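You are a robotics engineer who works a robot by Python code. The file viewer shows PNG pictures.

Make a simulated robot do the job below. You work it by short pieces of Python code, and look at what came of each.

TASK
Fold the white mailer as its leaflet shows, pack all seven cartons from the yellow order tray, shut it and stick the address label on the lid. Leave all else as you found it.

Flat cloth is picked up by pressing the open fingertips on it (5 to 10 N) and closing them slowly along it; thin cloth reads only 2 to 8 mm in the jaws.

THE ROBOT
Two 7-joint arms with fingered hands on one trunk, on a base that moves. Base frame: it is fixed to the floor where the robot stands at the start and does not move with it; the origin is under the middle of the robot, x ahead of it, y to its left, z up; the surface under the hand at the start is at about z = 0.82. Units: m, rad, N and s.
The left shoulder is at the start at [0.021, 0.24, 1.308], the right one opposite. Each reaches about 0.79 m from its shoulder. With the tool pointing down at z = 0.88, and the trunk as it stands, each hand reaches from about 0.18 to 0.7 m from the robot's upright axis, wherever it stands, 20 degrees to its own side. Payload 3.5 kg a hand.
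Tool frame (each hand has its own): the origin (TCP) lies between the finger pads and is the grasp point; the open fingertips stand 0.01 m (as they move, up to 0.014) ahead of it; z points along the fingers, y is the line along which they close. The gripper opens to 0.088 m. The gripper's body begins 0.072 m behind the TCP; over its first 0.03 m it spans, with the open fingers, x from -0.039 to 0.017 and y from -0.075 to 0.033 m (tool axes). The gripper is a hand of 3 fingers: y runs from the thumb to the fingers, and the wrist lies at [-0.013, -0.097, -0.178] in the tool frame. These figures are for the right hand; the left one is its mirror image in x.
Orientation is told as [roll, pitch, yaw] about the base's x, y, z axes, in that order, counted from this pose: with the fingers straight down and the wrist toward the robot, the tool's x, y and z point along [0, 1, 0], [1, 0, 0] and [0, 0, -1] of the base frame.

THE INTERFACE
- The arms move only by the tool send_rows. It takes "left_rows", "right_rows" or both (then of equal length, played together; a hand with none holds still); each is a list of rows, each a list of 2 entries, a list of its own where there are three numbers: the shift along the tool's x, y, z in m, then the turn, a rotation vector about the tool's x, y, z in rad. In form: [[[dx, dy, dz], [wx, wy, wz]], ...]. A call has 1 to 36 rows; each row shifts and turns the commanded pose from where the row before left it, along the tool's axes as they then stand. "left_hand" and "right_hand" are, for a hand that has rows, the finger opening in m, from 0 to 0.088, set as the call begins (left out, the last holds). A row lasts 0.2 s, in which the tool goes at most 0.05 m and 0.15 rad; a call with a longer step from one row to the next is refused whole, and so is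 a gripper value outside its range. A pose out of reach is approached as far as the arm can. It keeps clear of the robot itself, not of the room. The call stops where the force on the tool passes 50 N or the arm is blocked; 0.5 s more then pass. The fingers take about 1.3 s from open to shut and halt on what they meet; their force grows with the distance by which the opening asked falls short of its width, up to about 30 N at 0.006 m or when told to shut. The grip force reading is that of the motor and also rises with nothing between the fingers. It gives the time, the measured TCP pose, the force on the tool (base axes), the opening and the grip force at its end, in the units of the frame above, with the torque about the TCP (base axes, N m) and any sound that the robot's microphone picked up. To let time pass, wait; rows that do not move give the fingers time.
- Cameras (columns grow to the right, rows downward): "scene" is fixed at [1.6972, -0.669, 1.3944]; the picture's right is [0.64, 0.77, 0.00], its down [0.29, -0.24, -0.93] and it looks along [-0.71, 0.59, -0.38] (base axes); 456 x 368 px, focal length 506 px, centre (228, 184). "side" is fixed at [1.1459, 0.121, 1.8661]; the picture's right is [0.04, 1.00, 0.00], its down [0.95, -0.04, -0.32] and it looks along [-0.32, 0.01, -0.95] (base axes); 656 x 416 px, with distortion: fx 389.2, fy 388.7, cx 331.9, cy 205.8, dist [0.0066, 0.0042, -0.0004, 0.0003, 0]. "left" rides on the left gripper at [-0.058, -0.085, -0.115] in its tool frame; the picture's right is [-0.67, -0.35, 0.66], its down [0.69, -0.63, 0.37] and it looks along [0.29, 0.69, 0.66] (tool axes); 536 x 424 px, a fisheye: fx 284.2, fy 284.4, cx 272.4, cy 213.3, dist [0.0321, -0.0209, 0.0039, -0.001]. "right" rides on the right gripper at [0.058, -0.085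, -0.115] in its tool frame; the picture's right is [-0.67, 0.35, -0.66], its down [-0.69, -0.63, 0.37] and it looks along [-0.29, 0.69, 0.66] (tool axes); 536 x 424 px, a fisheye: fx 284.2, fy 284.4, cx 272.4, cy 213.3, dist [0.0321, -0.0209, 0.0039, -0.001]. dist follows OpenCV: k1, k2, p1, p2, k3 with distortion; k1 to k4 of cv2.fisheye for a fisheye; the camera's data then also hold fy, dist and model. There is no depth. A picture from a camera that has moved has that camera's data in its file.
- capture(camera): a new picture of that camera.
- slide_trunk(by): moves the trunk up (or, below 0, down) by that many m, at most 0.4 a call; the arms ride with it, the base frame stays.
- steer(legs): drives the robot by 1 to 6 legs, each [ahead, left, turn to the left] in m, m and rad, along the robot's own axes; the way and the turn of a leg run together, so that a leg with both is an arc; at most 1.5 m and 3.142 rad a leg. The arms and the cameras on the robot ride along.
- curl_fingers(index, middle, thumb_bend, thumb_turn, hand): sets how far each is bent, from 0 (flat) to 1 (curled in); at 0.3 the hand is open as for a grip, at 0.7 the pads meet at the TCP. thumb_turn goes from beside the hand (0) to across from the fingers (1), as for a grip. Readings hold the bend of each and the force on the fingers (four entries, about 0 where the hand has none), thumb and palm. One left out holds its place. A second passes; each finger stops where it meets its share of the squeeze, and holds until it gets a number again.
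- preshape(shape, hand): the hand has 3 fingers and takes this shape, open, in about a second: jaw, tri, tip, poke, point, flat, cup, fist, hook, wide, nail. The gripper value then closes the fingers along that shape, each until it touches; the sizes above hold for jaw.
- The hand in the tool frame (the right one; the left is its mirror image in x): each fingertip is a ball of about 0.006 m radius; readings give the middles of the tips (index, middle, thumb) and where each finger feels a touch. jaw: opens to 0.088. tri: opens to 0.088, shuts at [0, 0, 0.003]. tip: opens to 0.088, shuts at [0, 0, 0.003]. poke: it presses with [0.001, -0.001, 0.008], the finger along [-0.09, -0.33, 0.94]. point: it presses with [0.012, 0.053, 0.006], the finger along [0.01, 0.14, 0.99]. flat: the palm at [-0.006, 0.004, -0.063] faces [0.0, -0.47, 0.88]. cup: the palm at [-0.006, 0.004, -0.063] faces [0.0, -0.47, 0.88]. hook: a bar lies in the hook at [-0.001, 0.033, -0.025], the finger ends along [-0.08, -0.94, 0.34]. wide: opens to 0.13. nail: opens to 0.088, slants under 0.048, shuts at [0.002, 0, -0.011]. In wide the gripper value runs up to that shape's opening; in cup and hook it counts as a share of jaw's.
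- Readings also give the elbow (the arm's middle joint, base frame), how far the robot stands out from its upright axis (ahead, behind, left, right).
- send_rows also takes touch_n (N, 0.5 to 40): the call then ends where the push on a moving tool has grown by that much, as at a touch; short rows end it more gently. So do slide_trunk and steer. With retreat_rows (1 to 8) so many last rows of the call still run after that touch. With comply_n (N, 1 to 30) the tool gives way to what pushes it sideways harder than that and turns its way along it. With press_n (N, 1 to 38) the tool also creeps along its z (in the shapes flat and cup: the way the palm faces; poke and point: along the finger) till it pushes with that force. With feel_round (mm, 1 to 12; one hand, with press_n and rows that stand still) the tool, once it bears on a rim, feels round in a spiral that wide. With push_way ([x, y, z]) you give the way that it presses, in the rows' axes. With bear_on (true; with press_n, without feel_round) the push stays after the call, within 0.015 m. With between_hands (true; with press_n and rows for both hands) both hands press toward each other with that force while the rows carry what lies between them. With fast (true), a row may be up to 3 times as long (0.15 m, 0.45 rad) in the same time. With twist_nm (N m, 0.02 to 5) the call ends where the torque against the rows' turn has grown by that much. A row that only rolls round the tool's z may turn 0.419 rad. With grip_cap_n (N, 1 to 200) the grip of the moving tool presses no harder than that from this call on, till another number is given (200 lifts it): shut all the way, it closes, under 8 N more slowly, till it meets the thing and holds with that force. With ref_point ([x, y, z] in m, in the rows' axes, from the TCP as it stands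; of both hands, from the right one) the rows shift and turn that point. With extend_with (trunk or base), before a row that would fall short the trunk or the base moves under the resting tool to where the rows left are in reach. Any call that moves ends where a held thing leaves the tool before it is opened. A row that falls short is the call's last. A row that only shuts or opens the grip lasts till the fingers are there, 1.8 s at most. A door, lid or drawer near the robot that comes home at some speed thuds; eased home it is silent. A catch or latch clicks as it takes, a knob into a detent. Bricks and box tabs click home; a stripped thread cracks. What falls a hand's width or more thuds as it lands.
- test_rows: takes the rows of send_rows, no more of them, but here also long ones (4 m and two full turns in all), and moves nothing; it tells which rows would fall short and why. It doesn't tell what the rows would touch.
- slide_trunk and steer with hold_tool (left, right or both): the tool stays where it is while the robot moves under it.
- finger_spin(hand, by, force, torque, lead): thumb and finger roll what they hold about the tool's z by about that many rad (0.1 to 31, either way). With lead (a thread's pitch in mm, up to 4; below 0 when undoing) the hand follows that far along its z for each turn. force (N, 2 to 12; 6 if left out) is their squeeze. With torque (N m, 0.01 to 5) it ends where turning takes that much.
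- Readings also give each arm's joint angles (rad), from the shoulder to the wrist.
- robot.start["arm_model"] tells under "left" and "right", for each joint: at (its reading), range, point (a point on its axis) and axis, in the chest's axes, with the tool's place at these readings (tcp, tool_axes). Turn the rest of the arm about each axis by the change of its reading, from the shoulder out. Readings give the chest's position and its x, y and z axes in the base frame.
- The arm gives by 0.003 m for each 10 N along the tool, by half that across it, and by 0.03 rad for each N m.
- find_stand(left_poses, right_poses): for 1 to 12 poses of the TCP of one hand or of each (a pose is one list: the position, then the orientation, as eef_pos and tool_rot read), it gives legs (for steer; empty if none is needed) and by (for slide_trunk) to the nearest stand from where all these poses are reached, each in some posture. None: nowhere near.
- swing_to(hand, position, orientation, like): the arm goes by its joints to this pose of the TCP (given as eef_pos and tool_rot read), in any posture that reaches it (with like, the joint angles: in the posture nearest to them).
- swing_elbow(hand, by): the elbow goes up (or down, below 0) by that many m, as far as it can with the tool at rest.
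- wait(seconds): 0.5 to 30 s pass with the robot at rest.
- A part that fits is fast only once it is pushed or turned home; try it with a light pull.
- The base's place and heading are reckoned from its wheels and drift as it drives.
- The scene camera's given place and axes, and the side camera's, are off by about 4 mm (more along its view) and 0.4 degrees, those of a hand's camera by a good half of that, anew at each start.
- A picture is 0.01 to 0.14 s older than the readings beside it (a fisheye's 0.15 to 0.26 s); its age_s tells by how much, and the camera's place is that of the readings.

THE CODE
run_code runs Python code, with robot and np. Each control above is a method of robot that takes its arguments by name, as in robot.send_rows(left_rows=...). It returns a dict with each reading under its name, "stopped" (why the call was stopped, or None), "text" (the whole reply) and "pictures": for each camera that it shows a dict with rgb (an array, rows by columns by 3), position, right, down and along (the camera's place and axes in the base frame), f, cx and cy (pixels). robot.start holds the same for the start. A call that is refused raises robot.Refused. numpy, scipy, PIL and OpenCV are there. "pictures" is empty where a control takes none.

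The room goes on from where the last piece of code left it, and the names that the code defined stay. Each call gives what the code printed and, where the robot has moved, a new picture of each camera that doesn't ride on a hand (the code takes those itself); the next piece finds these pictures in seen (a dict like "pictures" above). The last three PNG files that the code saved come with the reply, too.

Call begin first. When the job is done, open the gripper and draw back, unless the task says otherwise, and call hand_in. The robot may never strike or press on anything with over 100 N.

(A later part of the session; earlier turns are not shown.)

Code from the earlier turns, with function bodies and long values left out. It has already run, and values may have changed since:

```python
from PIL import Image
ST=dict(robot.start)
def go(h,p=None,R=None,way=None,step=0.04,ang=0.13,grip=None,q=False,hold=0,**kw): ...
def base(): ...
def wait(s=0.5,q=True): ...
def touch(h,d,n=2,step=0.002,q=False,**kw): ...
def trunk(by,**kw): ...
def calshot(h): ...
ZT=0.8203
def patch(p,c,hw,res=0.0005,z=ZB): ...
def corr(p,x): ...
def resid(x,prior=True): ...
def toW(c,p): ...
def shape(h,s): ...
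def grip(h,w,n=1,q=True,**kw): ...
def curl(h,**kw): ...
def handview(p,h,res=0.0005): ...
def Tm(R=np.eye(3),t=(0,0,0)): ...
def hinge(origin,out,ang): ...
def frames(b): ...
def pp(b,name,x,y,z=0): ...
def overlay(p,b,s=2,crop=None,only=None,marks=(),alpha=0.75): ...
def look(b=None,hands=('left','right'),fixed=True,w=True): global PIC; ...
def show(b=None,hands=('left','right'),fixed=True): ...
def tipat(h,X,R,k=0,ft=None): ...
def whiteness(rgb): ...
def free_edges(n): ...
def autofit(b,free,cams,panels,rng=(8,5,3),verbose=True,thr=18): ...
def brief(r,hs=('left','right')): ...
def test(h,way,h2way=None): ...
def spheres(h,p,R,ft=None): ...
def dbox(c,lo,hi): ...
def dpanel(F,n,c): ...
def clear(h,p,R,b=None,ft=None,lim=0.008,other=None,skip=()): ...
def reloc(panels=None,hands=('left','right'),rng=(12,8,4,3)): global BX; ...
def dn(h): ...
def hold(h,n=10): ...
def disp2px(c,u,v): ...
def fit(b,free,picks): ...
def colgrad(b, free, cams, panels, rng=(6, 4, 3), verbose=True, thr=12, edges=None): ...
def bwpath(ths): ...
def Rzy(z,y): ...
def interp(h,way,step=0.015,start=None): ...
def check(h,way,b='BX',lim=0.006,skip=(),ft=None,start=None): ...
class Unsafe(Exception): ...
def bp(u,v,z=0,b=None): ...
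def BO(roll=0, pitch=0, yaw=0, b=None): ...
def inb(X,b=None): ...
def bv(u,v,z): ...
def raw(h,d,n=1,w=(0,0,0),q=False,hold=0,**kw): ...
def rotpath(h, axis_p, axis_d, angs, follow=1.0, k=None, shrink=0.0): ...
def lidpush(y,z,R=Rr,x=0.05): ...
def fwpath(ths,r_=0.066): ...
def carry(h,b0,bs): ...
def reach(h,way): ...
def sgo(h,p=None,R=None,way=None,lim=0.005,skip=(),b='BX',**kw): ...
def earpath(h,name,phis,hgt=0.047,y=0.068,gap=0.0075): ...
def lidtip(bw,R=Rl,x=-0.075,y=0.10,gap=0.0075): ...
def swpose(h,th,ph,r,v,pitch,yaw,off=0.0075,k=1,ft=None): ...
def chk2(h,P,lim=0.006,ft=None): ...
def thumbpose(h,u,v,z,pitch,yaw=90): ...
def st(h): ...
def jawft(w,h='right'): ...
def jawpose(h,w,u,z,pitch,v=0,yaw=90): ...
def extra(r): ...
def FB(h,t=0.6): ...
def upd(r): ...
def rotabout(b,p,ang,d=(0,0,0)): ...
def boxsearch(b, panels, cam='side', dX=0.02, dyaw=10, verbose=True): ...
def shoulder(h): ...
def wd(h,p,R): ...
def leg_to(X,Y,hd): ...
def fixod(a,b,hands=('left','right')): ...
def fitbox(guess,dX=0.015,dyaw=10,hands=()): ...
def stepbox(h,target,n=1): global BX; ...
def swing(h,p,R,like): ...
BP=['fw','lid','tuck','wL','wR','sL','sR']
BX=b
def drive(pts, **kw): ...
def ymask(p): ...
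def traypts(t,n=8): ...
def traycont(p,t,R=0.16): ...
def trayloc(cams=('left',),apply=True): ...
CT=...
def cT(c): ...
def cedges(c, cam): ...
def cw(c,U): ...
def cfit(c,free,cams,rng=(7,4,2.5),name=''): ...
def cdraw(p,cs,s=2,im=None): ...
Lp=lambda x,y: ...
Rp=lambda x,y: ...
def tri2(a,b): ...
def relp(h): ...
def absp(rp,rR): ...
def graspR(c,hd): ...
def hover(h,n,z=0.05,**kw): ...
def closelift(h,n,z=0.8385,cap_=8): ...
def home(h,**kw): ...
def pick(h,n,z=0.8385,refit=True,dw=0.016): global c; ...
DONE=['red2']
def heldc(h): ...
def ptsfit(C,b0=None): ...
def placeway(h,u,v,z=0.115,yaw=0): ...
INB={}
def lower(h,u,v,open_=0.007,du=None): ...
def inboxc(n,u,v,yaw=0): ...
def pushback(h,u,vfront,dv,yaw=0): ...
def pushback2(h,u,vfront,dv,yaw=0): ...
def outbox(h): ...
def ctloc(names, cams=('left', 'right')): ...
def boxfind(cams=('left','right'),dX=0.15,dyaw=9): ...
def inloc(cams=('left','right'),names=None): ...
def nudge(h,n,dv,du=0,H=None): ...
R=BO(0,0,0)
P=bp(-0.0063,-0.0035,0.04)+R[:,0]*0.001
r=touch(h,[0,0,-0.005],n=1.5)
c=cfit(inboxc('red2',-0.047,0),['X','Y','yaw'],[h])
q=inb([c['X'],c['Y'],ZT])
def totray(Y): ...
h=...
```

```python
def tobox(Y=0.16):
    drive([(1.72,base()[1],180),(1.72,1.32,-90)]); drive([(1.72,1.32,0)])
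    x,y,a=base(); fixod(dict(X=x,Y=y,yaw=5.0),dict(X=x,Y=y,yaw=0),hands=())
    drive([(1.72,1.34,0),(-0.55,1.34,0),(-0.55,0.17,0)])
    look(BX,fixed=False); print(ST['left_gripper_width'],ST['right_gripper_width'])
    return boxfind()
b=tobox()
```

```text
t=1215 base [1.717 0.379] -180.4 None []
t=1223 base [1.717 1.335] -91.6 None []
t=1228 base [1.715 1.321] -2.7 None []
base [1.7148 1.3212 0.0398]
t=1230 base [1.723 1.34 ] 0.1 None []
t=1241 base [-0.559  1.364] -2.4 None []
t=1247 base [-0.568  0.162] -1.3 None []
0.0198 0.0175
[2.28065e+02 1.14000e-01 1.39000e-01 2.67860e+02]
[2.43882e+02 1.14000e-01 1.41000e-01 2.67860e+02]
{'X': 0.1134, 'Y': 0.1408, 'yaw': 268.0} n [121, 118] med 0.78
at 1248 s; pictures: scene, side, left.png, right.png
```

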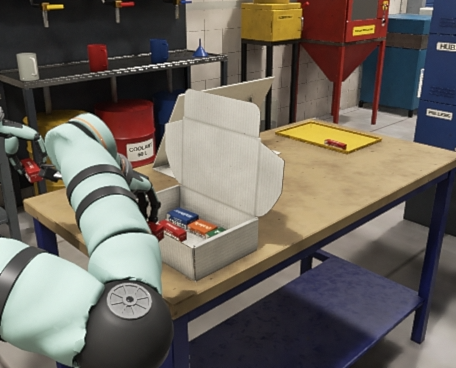

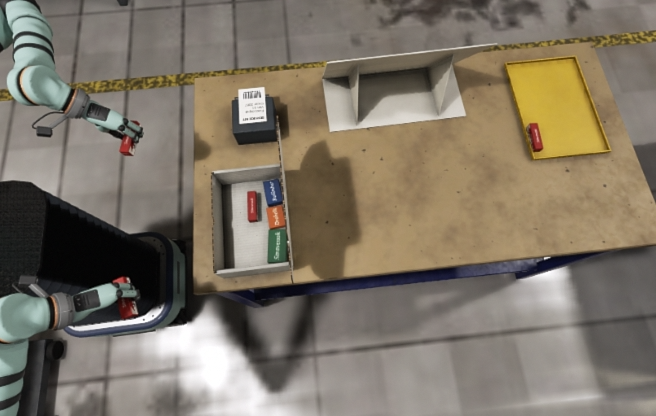

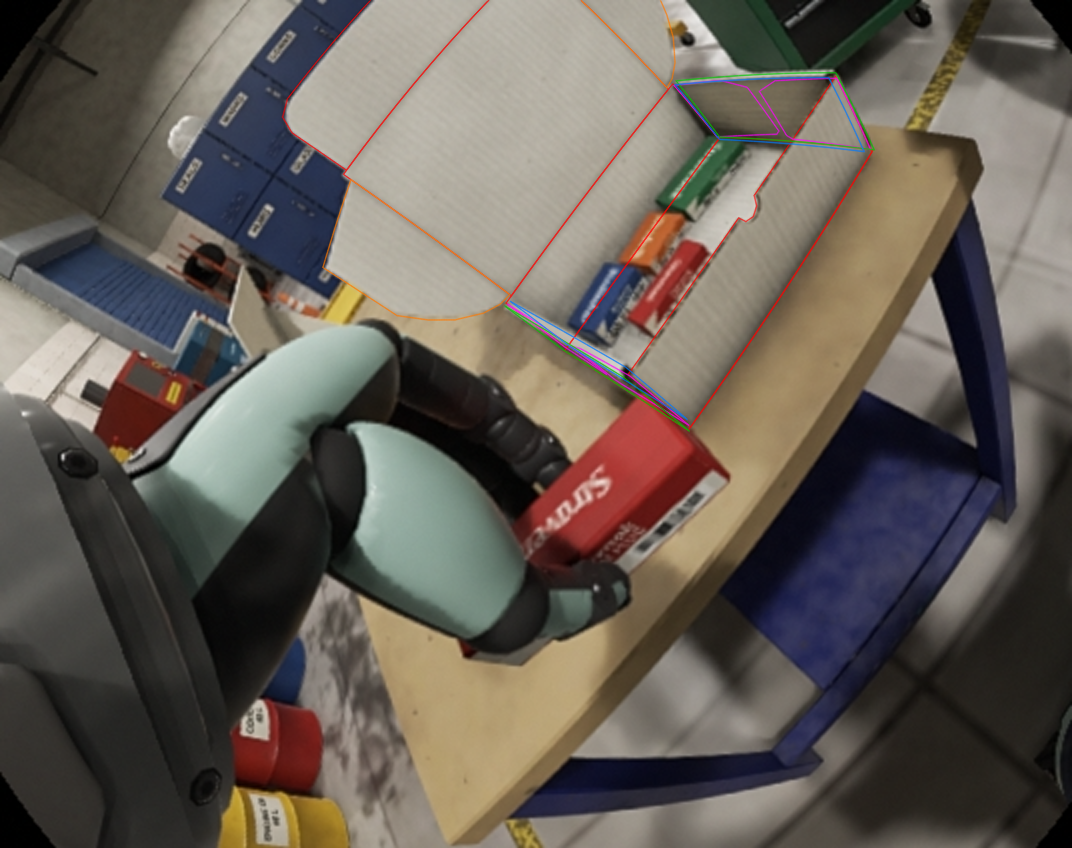

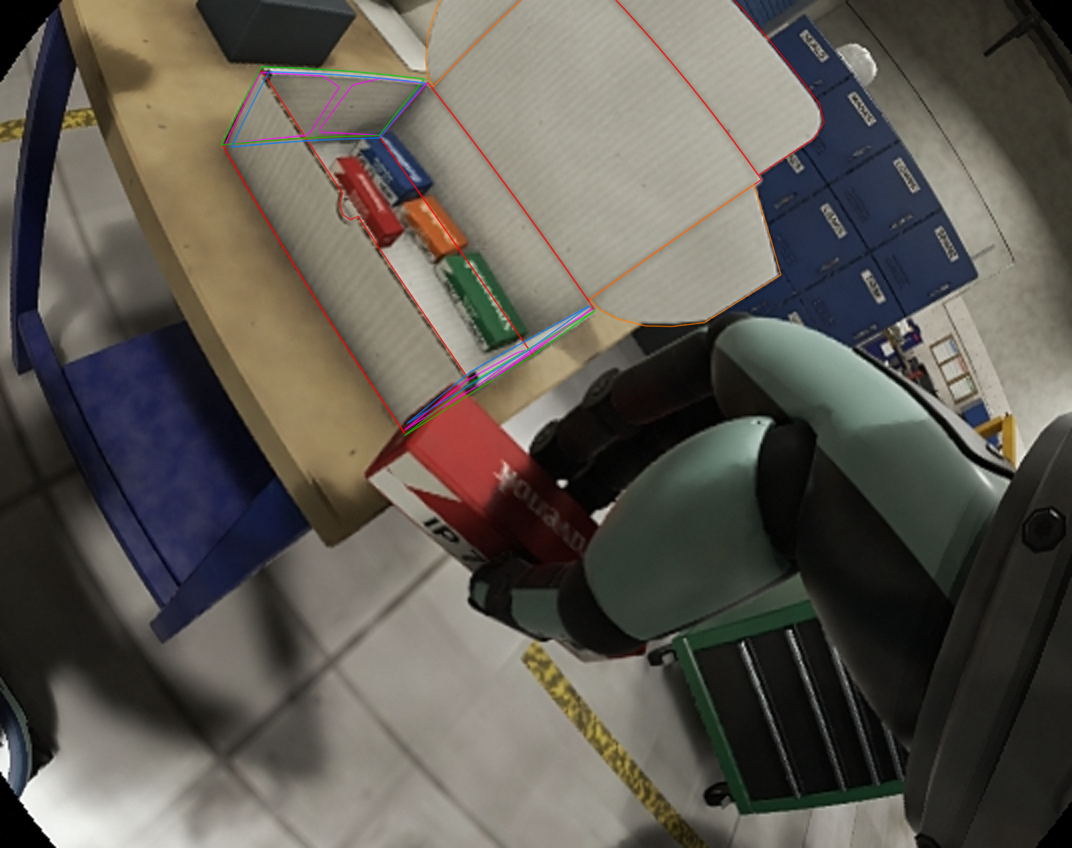

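```python
fixod(BX,b)
drive([(-0.32,0.16,0)])
look(BX,fixed=False)
b=boxfind(dX=0.024,dyaw=3); fixod(BX,b)
inloc(names=['blue','orange','red2'])
h='right'
P,R=placeway(h,0.044,-0.002)
print(check(h,[(P,R),(np.r_[P[:2],0.838],R)]),reach(h,[(P,R),(np.r_[P[:2],0.835],R)]))
sgo(h,way=[(bp(0.05,-0.02,0.17),R),(P,R)],step=0.025,ang=0.08,lim=0.003)
look(BX,hands=('left','right'),fixed=False)
for n in INB:
    for cam in ('left','right'):
        c=cfit(inboxc(n,*INB[n]),['X','Y','yaw'],[cam],name=n); print(cam,inb([c['X'],c['Y'],ZT]))
```

```text
base [-0.5054  0.1483  0.0259]
t=1250 base [-0.317  0.16 ] -0.0 None []
[2.30459e+02 1.84000e-01 1.61000e-01 2.70860e+02]
[2.1504e+02 1.8000e-01 1.6100e-01 2.7086e+02]
{'X': 0.18, 'Y': 0.1596, 'yaw': 271.2} n [81, 81] med 0.53
base [-0.3211  0.164  -0.0052]
blue {'X': 0.2306, 'Y': 0.2477, 'yaw': 275.7} [60, 62] 0.69
orange {'X': 0.2326, 'Y': 0.173, 'yaw': 276.3} [48, 54] 0.4
red2 {'X': 0.1699, 'Y': 0.2106, 'yaw': 268.8} [47, 58] 0.52
[[-0.0036  0.0062]
 [-0.0033  0.002 ]
 [-0.0031  0.0021]]
base [-0.3178  0.1619 -0.0052]
{'idxT/base': 6, 'midT/base': 5, 'thmT/base': 5} None
t=1253.1 stop=None
 r p=[0.174, 0.1176, 0.9365] rpy=[-0.3, -0.2, 1.1] F=[-0.1, 0.6, 0.5] w=0.0175 g=8.0 ff=[4.8, 2.8, 0.0, 0.0, 7.6, 0.0] q=[1.06, 0.55, -0.96, 1.89, 1.18, -2.01, 1.92] el=[-0.01, -0.16, 1.06]
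orange {'X': 0.2341, 'Y': 0.1707, 'yaw': 275.3} [32] 0.13
left [-0.0087  0.0584  0.    ]
orange {'X': 0.2357, 'Y': 0.1756, 'yaw': 276.4} [38] 0.06
right [-0.0136  0.0601  0.    ]
red2 {'X': 0.1716, 'Y': 0.2083, 'yaw': 269.9} [45] 0.24
left [-0.0472 -0.0035  0.    ]
red2 {'X': 0.1735, 'Y': 0.2073, 'yaw': 268.9} [53] 0.25
right [-0.0462 -0.0017  0.    ]
green {'X': 0.2402, 'Y': 0.0869, 'yaw': 282.2} [26] 0.87
left [0.0752 0.0633 0.    ]
green {'X': 0.2325, 'Y': 0.0829, 'yaw': 271.9} [20] 0.47
right [0.0791 0.0555 0.    ]
blue {'X': 0.2316, 'Y': 0.2462, 'yaw': 276.4} [62] 0.49
left [-0.0842  0.0571  0.    ]
blue {'X': 0.2346, 'Y': 0.2422, 'yaw': 277.0} [68] 0.28
right [-0.0802  0.06    0.    ]
at 1254 s; pictures: scene, side, left.png, right.png
```

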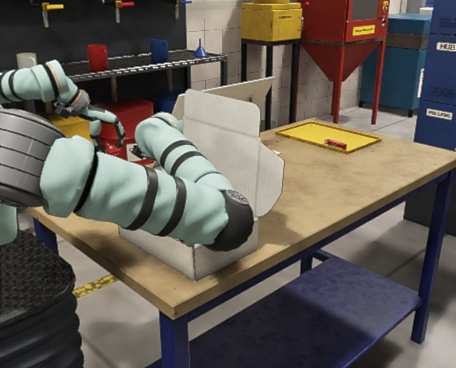

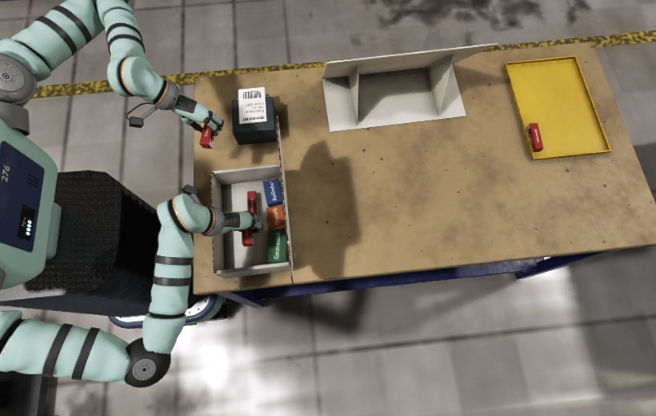

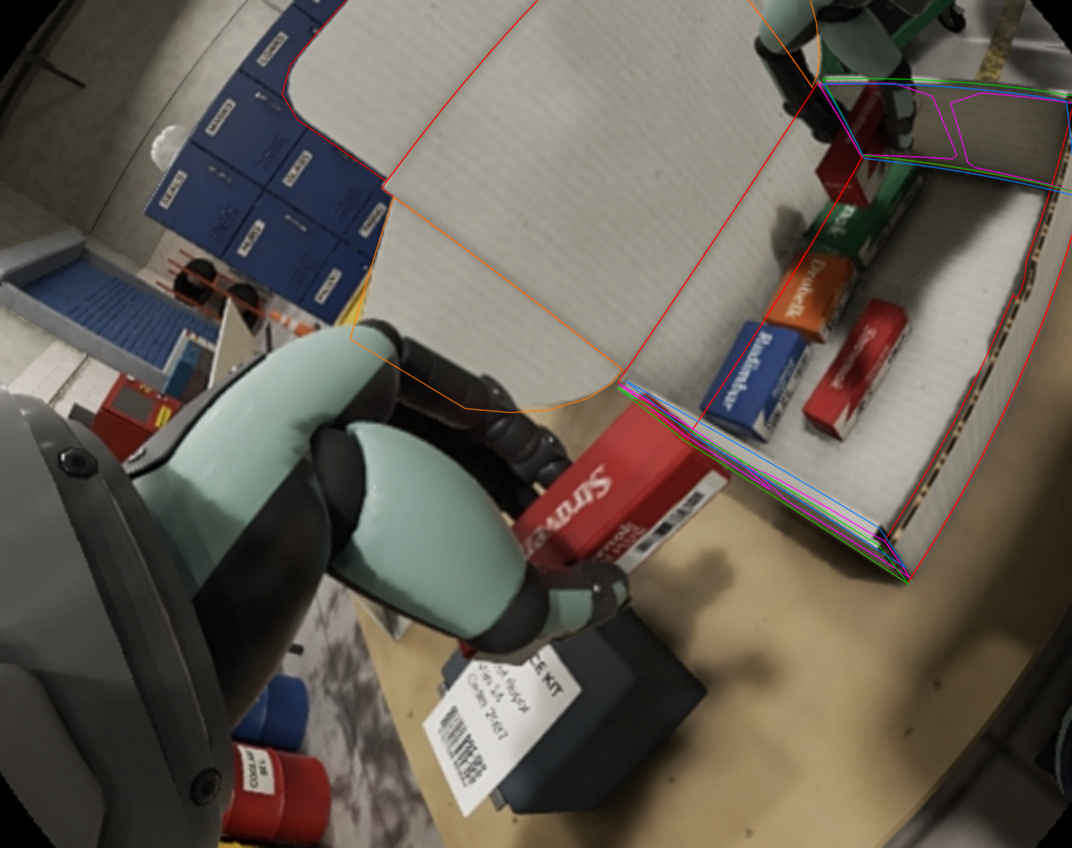

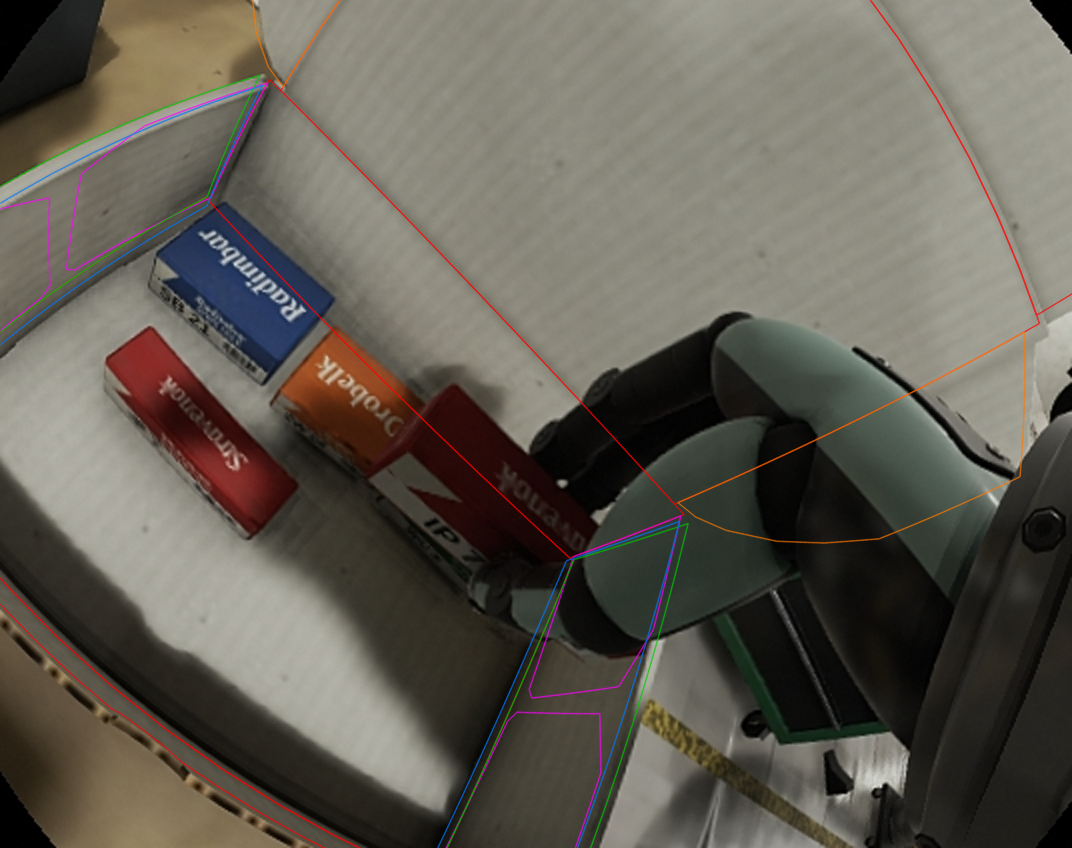

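```python
lower('right',0.045,-0.005,open_=0.005)
look(BX,hands=('right',),fixed=False)
nudge('right','red3',0.021)
```

```text
red3 {'X': 0.1746, 'Y': 0.1164, 'yaw': 90.2} [29] 0.2
held at [ 0.0447 -0.0019  0.    ] model [ 0.0435 -0.0025  0.    ]
t=1260.8 stop=stopped in row 14 (right hand): the force on the tool changed by as much as was asked; the
 r p=[0.1741, 0.1158, 0.8357] rpy=[-0.3, -0.2, 1.0] F=[0.4, -0.4, 0.4] w=0.0174 g=8.2 ff=[4.7, 3.1, 0.1, 0.0, 7.8, 0.0] q=[0.92, 0.5, -1.08, 1.74, 0.86, -1.71, 1.8] el=[-0.04, -0.16, 1.02]
z 0.8357 expected 0.8366
0.0257 [0.0, 0.0, 0.0, 0.0, 0.1, 0.0]
red3 {'X': 0.1721, 'Y': 0.1152, 'yaw': 271.8} [27] 0.41
0.0458 -0.0044
Traceback (most recent call last):
  File "code179", line 3, in <module>
    nudge('right','red3',0.021)
    ~~~~~^^^^^^^^^^^^^^^^^^^^^^
  File "code168", line 5, in nudge
    sgo(h,way=[(bp(u0,vf-off-0.005,0.10),R),(bp(u0,vf-off-0.005,0.045),R)],step=0.015,q=True,grip=0.03,lim=0.002)
    ~~~^^^^^^^^^^^^^^^^^^^^^^^^^^^^^^^^^^^^^^^^^^^^^^^^^^^^^^^^^^^^^^^^^^^^^^^^^^^^^^^^^^^^^^^^^^^^^^^^^^^^^^^^^^
  File "code58", line 9, in sgo
    if c: raise Unsafe(str(c))
          ^^^^^^^^^^^^^^^^^^^^
Unsafe: {'thmT/fw': 1, 'thm/fw': -9}
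at 1266 s; pictures: scene, side, held.png, right.png
```

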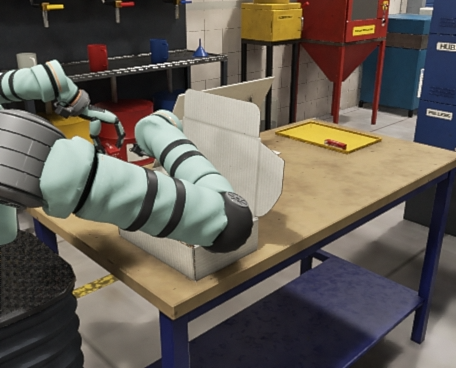

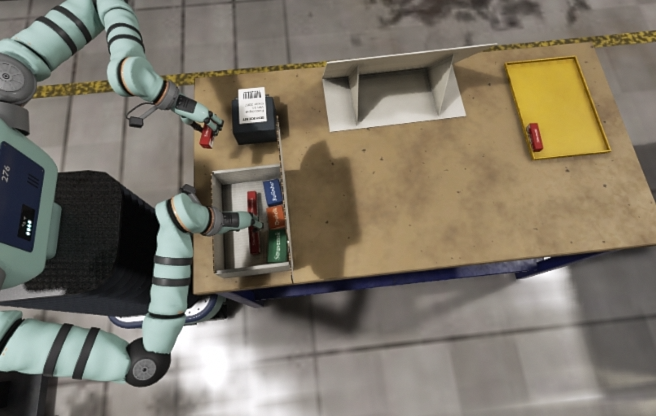

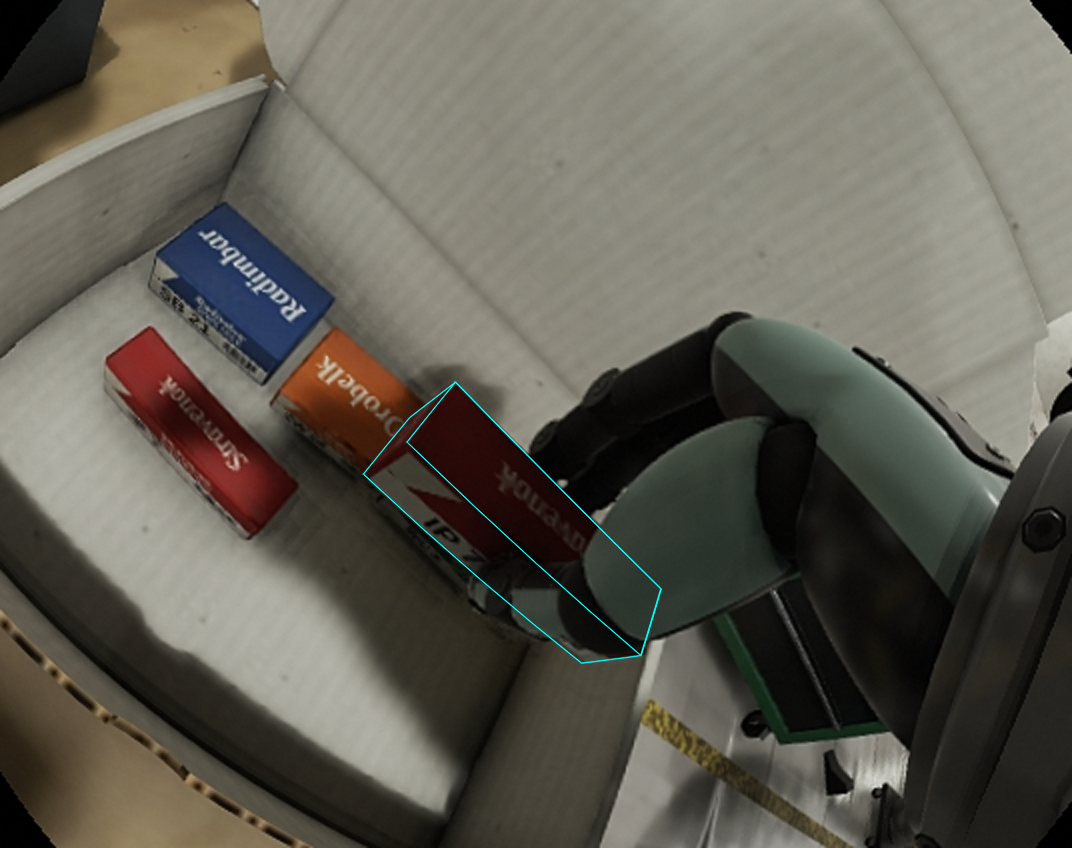

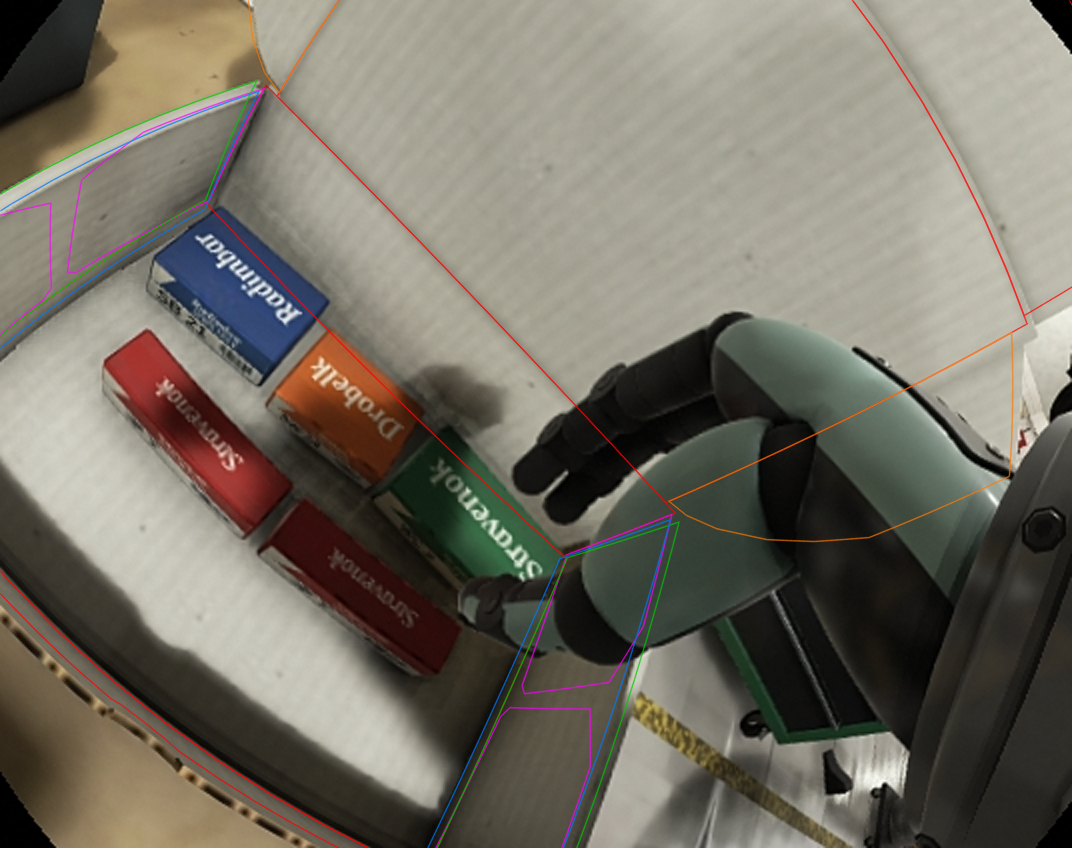

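```python
def thumbpush(h,u,v0,v1,pitch=-20,w=0.044,zt=0.0145):
    R=BO(0,pitch,0); ft=jawft(w,h); t=np.array(ft[2])
    f=lambda v,z: bp(u,v,z)-R@t
    print('finger z',inb(f(v0,zt)+R@np.array(ft[1])), check(h,[(f(v0,0.07),R),(f(v0,zt),R),(f(v1,zt),R)],ft=ft))
    sgo(h,way=[(f(v0,0.085),R),(f(v0,0.04),R)],step=0.015,ang=0.08,q=True,grip=w,lim=0.002)
    r=go(h,f(v0,zt),R,step=0.004,touch_n=2.5,q=True)
    if r['stopped']: brief(r,(h,)); raise Unsafe('touch')
    r=go(h,f(v1,zt),R,step=0.003,touch_n=3)
    raw(h,bv(0,-0.004,0.002),q=True); raw(h,[0,0,0.07],n=4,q=True)
h='right'
thumbpush(h,0.0458,-0.0285,-0.0015)
thumbpush(h,-0.046,-0.0265,-0.0005)
go(h,bp(0.02,-0.005,0.115),BO(0,0,0),q=True)
look(BX,hands=(h,),fixed=False)
INB.update(red3=(0.0458,0.016),red2=(-0.046,0.017))
C={}
for n in INB:
    c=cfit(inboxc(n,*INB[n]),['X','Y','yaw'],[h],name=n); C[n]=c; print(inb([c['X'],c['Y'],ZT]))
Image.fromarray(cdraw(PIC[h],list(C.values()),2,overlay(PIC[h],BX,2))).save(h+'.png')
```

```text
finger z [0.0548 0.0248 0.0334] {'thmT/base': 6, 'cam/fw': 5}
t=1272.7 stop=None
 r p=[0.2012, 0.1164, 0.8473] rpy=[0.3, -20.2, 0.9] F=[0.2, -0.5, -0.2] w=0.0424 g=0.1 ff=[0.1, 0.1, 0.0, 0.0, 0.2, 0.0] q=[0.92, 0.54, -1.23, 1.78, 0.42, -1.6, 1.98] el=[-0.04, -0.17, 1.02]
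finger z [-0.037   0.0268  0.0334] {'thmT/base': 6, 'cam/fw': 5}
t=1280.9 stop=None
 r p=[0.2006, 0.2077, 0.8488] rpy=[0.1, -19.9, 1.0] F=[-1.9, -0.3, 0.6] w=0.0439 g=0.1 ff=[1.6, 0.1, 0.1, 0.0, 0.1, 0.1] q=[1.04, 0.27, -1.29, 1.54, 0.47, -1.67, 2.05] el=[-0.02, -0.09, 1.02]
orange {'X': 0.2304, 'Y': 0.1763, 'yaw': 270.0} [23] 0.44
[-0.0143  0.0547  0.    ]
red2 {'X': 0.1966, 'Y': 0.2098, 'yaw': 272.8} [43] 0.63
[-0.0484  0.0215  0.    ]
green {'X': 0.2377, 'Y': 0.0883, 'yaw': 272.3} [31] 0.71
[0.0737 0.0608 0.    ]
blue {'X': 0.2295, 'Y': 0.2404, 'yaw': 275.3} [34] 0.21
[-0.0785  0.0548  0.    ]
red3 {'X': 0.1937, 'Y': 0.1158, 'yaw': 272.4} [25] 0.34
[0.0455 0.0171 0.    ]
at 1284 s; pictures: scene, side, right.png
```

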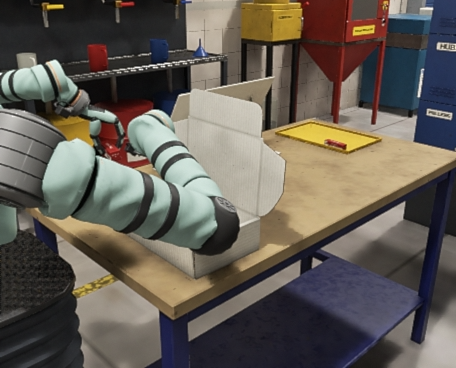

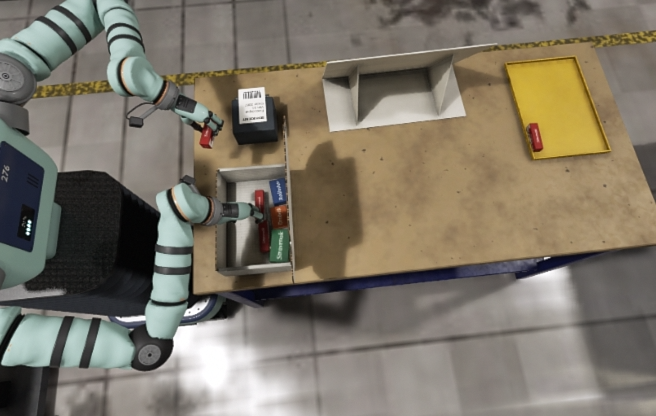

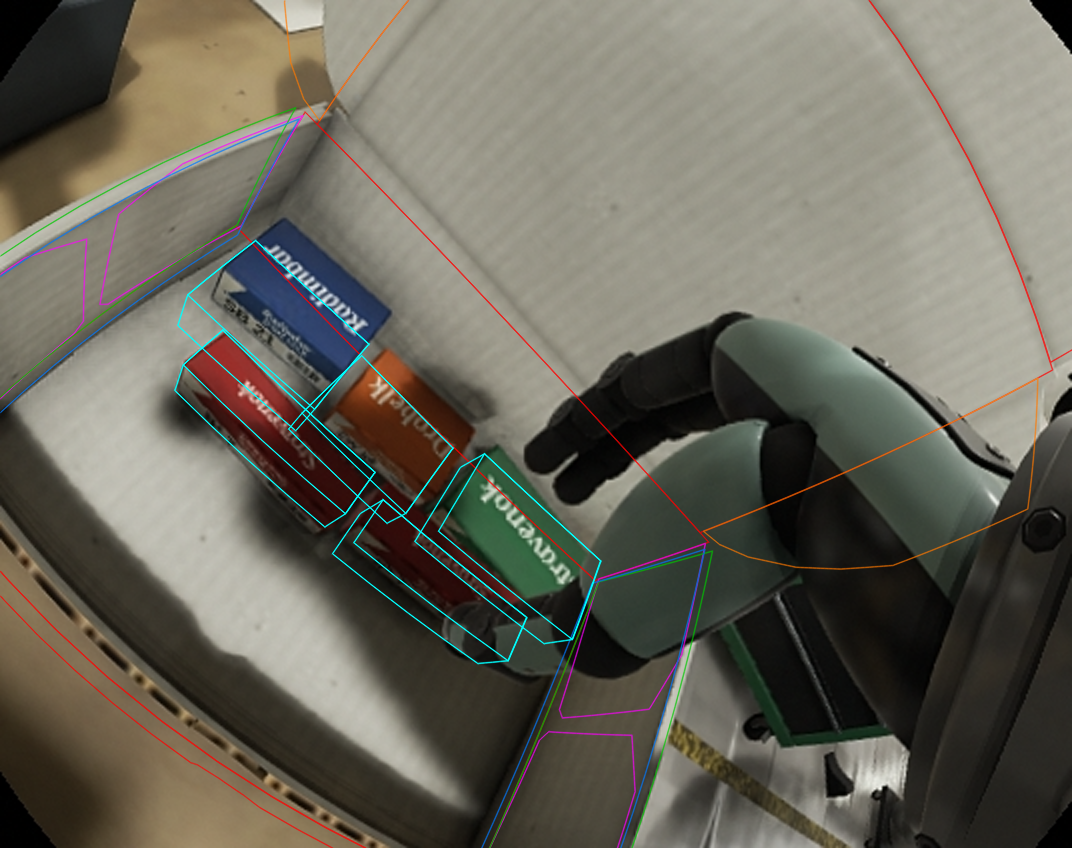

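```python
BX['X']+=0.011
outbox('right')
look(BX,fixed=True)
b=boxfind(dX=0.016,dyaw=4.5)
b2=colgrad(b,['X','Y','yaw'],['side'],BP,rng=(3,2))
b3=colgrad(b,['X','Y','yaw','lid','fw'],['left','right'],BP,rng=(5,4,3))
BX.update(X=b3['X'],Y=b3['Y'],yaw=b3['yaw'],lid=b3['lid'])
C={}
for n in INB:
    c=cfit(inboxc(n,*INB[n]),['X','Y','yaw'],['left','right'],name=n); C[n]=c; print(inb([c['X'],c['Y'],ZT]))
for h in('left','right'): Image.fromarray(cdraw(PIC[h],list(C.values()),2,overlay(PIC[h],b3,2))).save(h+'.png')
```

```text
[2.07559e+02 1.87000e-01 1.61000e-01 2.69360e+02]
[1.82834e+02 1.81000e-01 1.61000e-01 2.68610e+02]
{'X': 0.1822, 'Y': 0.162, 'yaw': 267.9} n [94, 88] med 0.91
{'X': 0.1835, 'Y': 0.1888, 'yaw': 269.2} n [145] med 0.92
{'X': 0.1853, 'Y': 0.1613, 'yaw': 268.3, 'lid': -1.2, 'fw': 85.8} n [92, 87] med 0.59
orange {'X': 0.2443, 'Y': 0.1695, 'yaw': 274.8} [45, 46] 0.5
[-0.0099  0.0588  0.    ]
red2 {'X': 0.1985, 'Y': 0.2082, 'yaw': 268.8} [42, 36] 0.39
[-0.0472  0.0118  0.    ]
green {'X': 0.2397, 'Y': 0.0867, 'yaw': 262.8} [58, 55] 0.63
[0.073  0.0567 0.    ]
blue {'X': 0.2418, 'Y': 0.2357, 'yaw': 251.3} [38, 39] 0.99
[-0.076   0.0543  0.    ]
red3 {'X': 0.1993, 'Y': 0.1181, 'yaw': 272.0} [45, 60] 0.39
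[0.0428 0.0153 0.    ]
at 1287 s; pictures: scene, side, fixed.png, left.png, right.png
```

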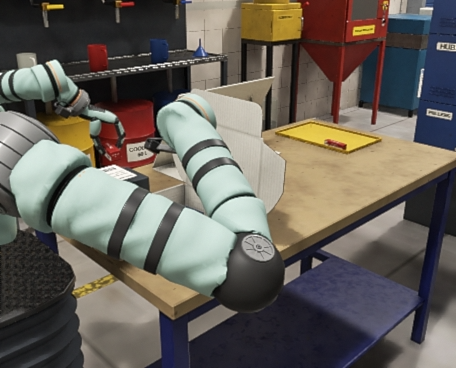

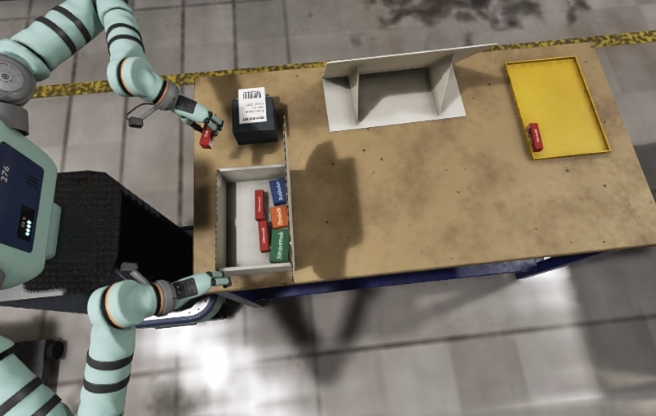

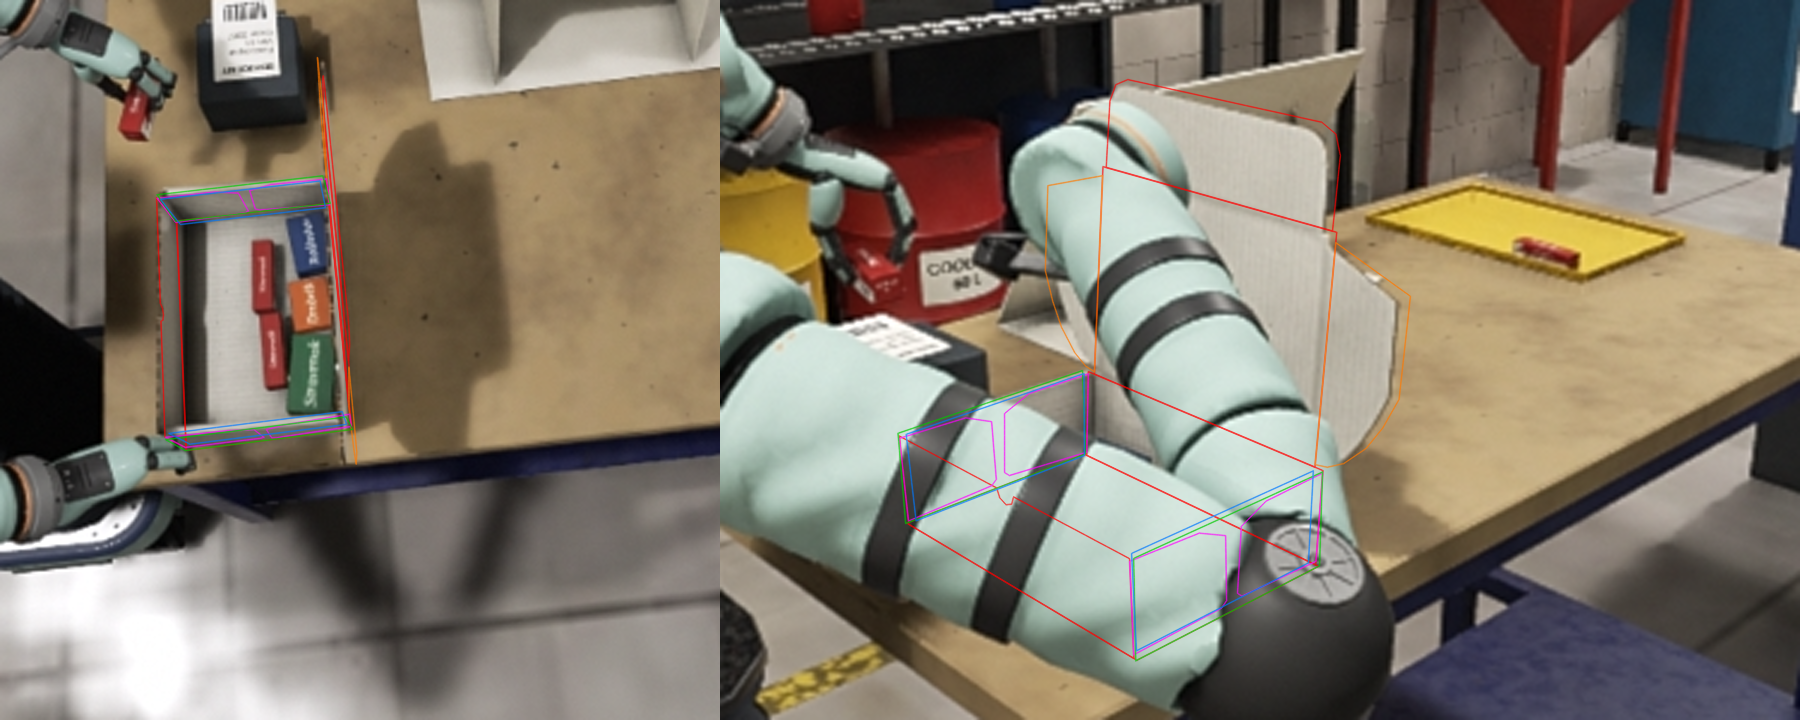

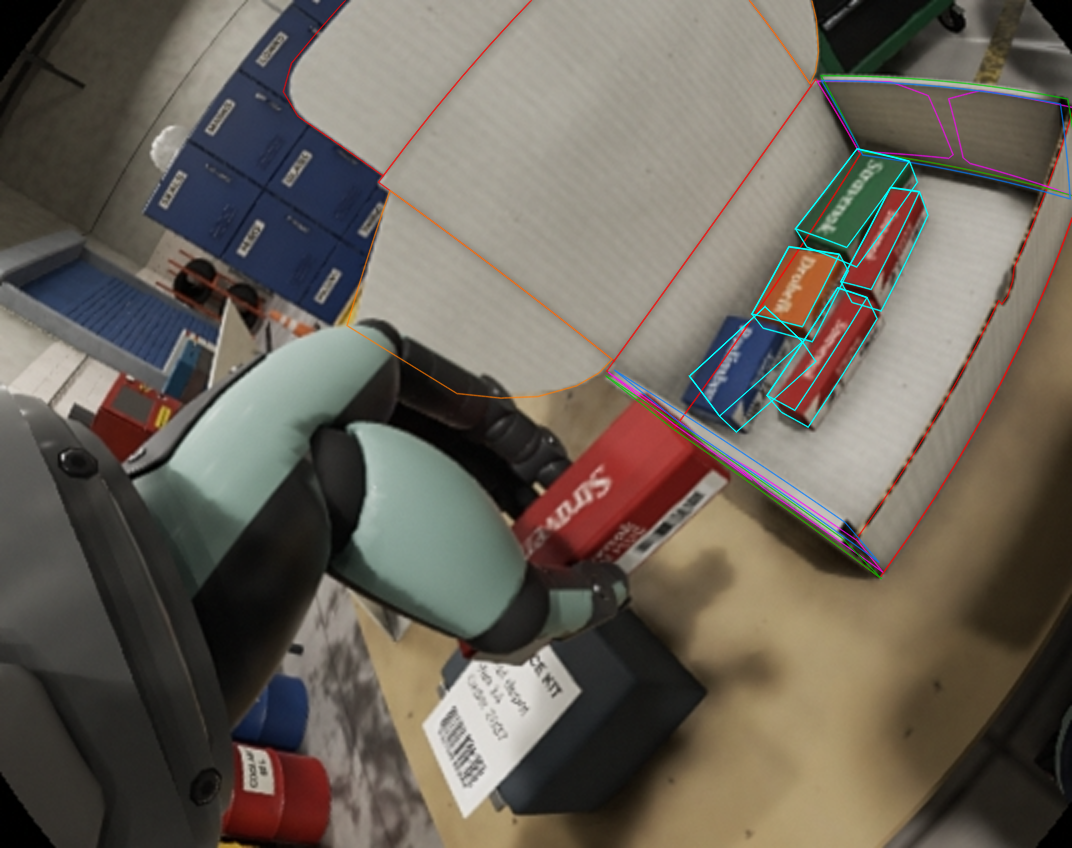

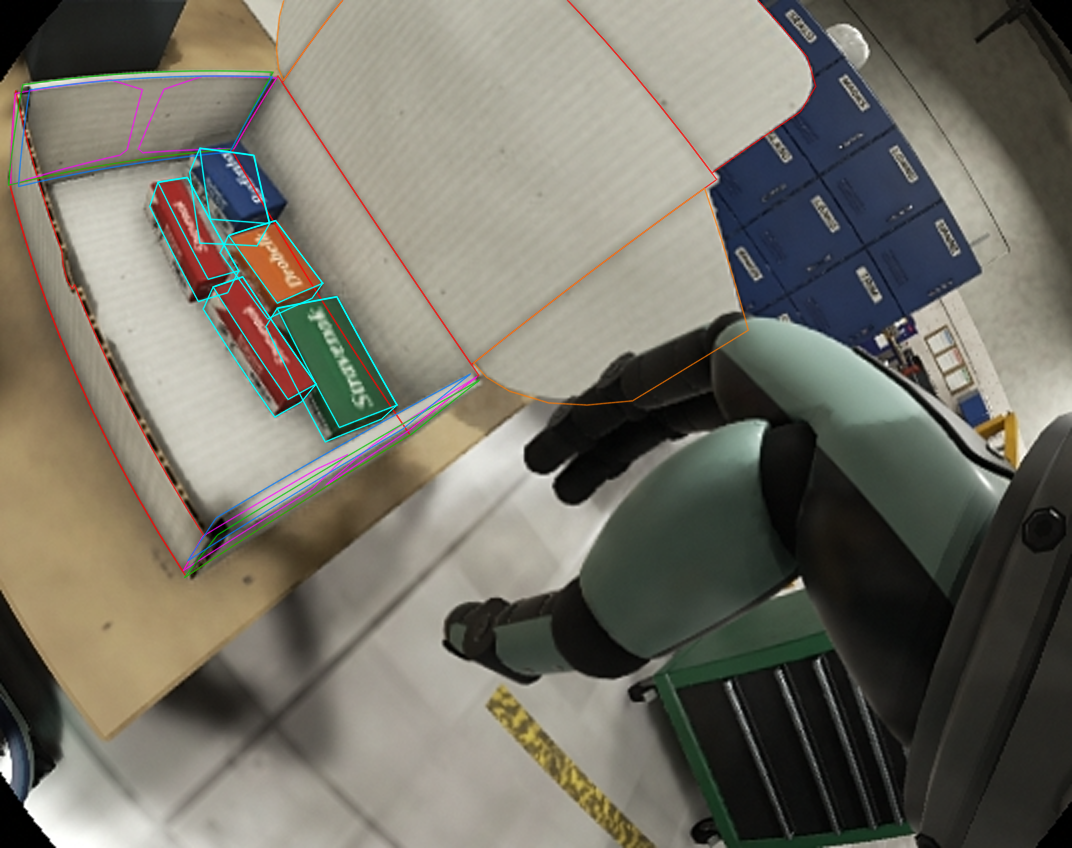

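```python
BX['fw']=86.0
INB.update(red2=(-0.0472,0.0118),red3=(0.0428,0.0153),orange=(-0.0099,0.0588),green=(0.073,0.0567))
h='left'
P,R=placeway(h,-0.046,-0.041)
print(check(h,[(P,R),(np.r_[P[:2],0.838],R)]),reach(h,[(P,R),(np.r_[P[:2],0.835],R)]))
sgo(h,way=[(bp(-0.05,-0.03,0.17),R),(P,R)],step=0.025,ang=0.08,lim=0.003)
look(BX,hands=('left',),fixed=False)
c=cfit(inboxc('red2',*INB['red2']),['X','Y','yaw'],[h]); print(inb([c['X'],c['Y'],ZT]))
lower('left',-0.046,-0.041,open_=0.005)
look(BX,hands=('left',),fixed=False)
```

```text
{'midT/base': 6} None
t=1289.4 stop=None
 l p=[0.1483, 0.2077, 0.9348] rpy=[0.0, 0.2, -1.8] F=[0.0, -0.5, 0.4] w=0.0198 g=8.2 ff=[3.8, 2.5, 0.0, 0.0, 6.5, 0.0] q=[1.11, 0.65, -1.07, 2.02, 1.23, -1.99, 2.05] el=[-0.0, 0.51, 1.08]
 {'X': 0.2018, 'Y': 0.2099, 'yaw': 269.9} [28] 0.1
[-0.049   0.0151  0.    ]
red1 {'X': 0.1482, 'Y': 0.2054, 'yaw': 93.1} [39] 0.59
held at [-0.0429 -0.0383  0.    ] model [-0.0452 -0.0393  0.    ]
t=1296.5 stop=stopped in row 12 (left hand): the force on the tool changed by as much as was asked; the 
 l p=[0.1464, 0.2127, 0.8385] rpy=[0.0, 0.2, -1.8] F=[0.5, 0.4, -1.0] w=0.0198 g=7.9 ff=[4.0, 3.2, 0.1, 0.1, 6.9, 0.0] q=[0.96, 0.6, -1.18, 1.88, 0.9, -1.74, 1.93] el=[-0.03, 0.51, 1.03]
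z 0.8385 expected 0.8387
0.0263 [0.0, 0.3, 0.0, 0.0, 0.1, 0.1]
at 1302 s; pictures: scene, side, held.png, left.png
```

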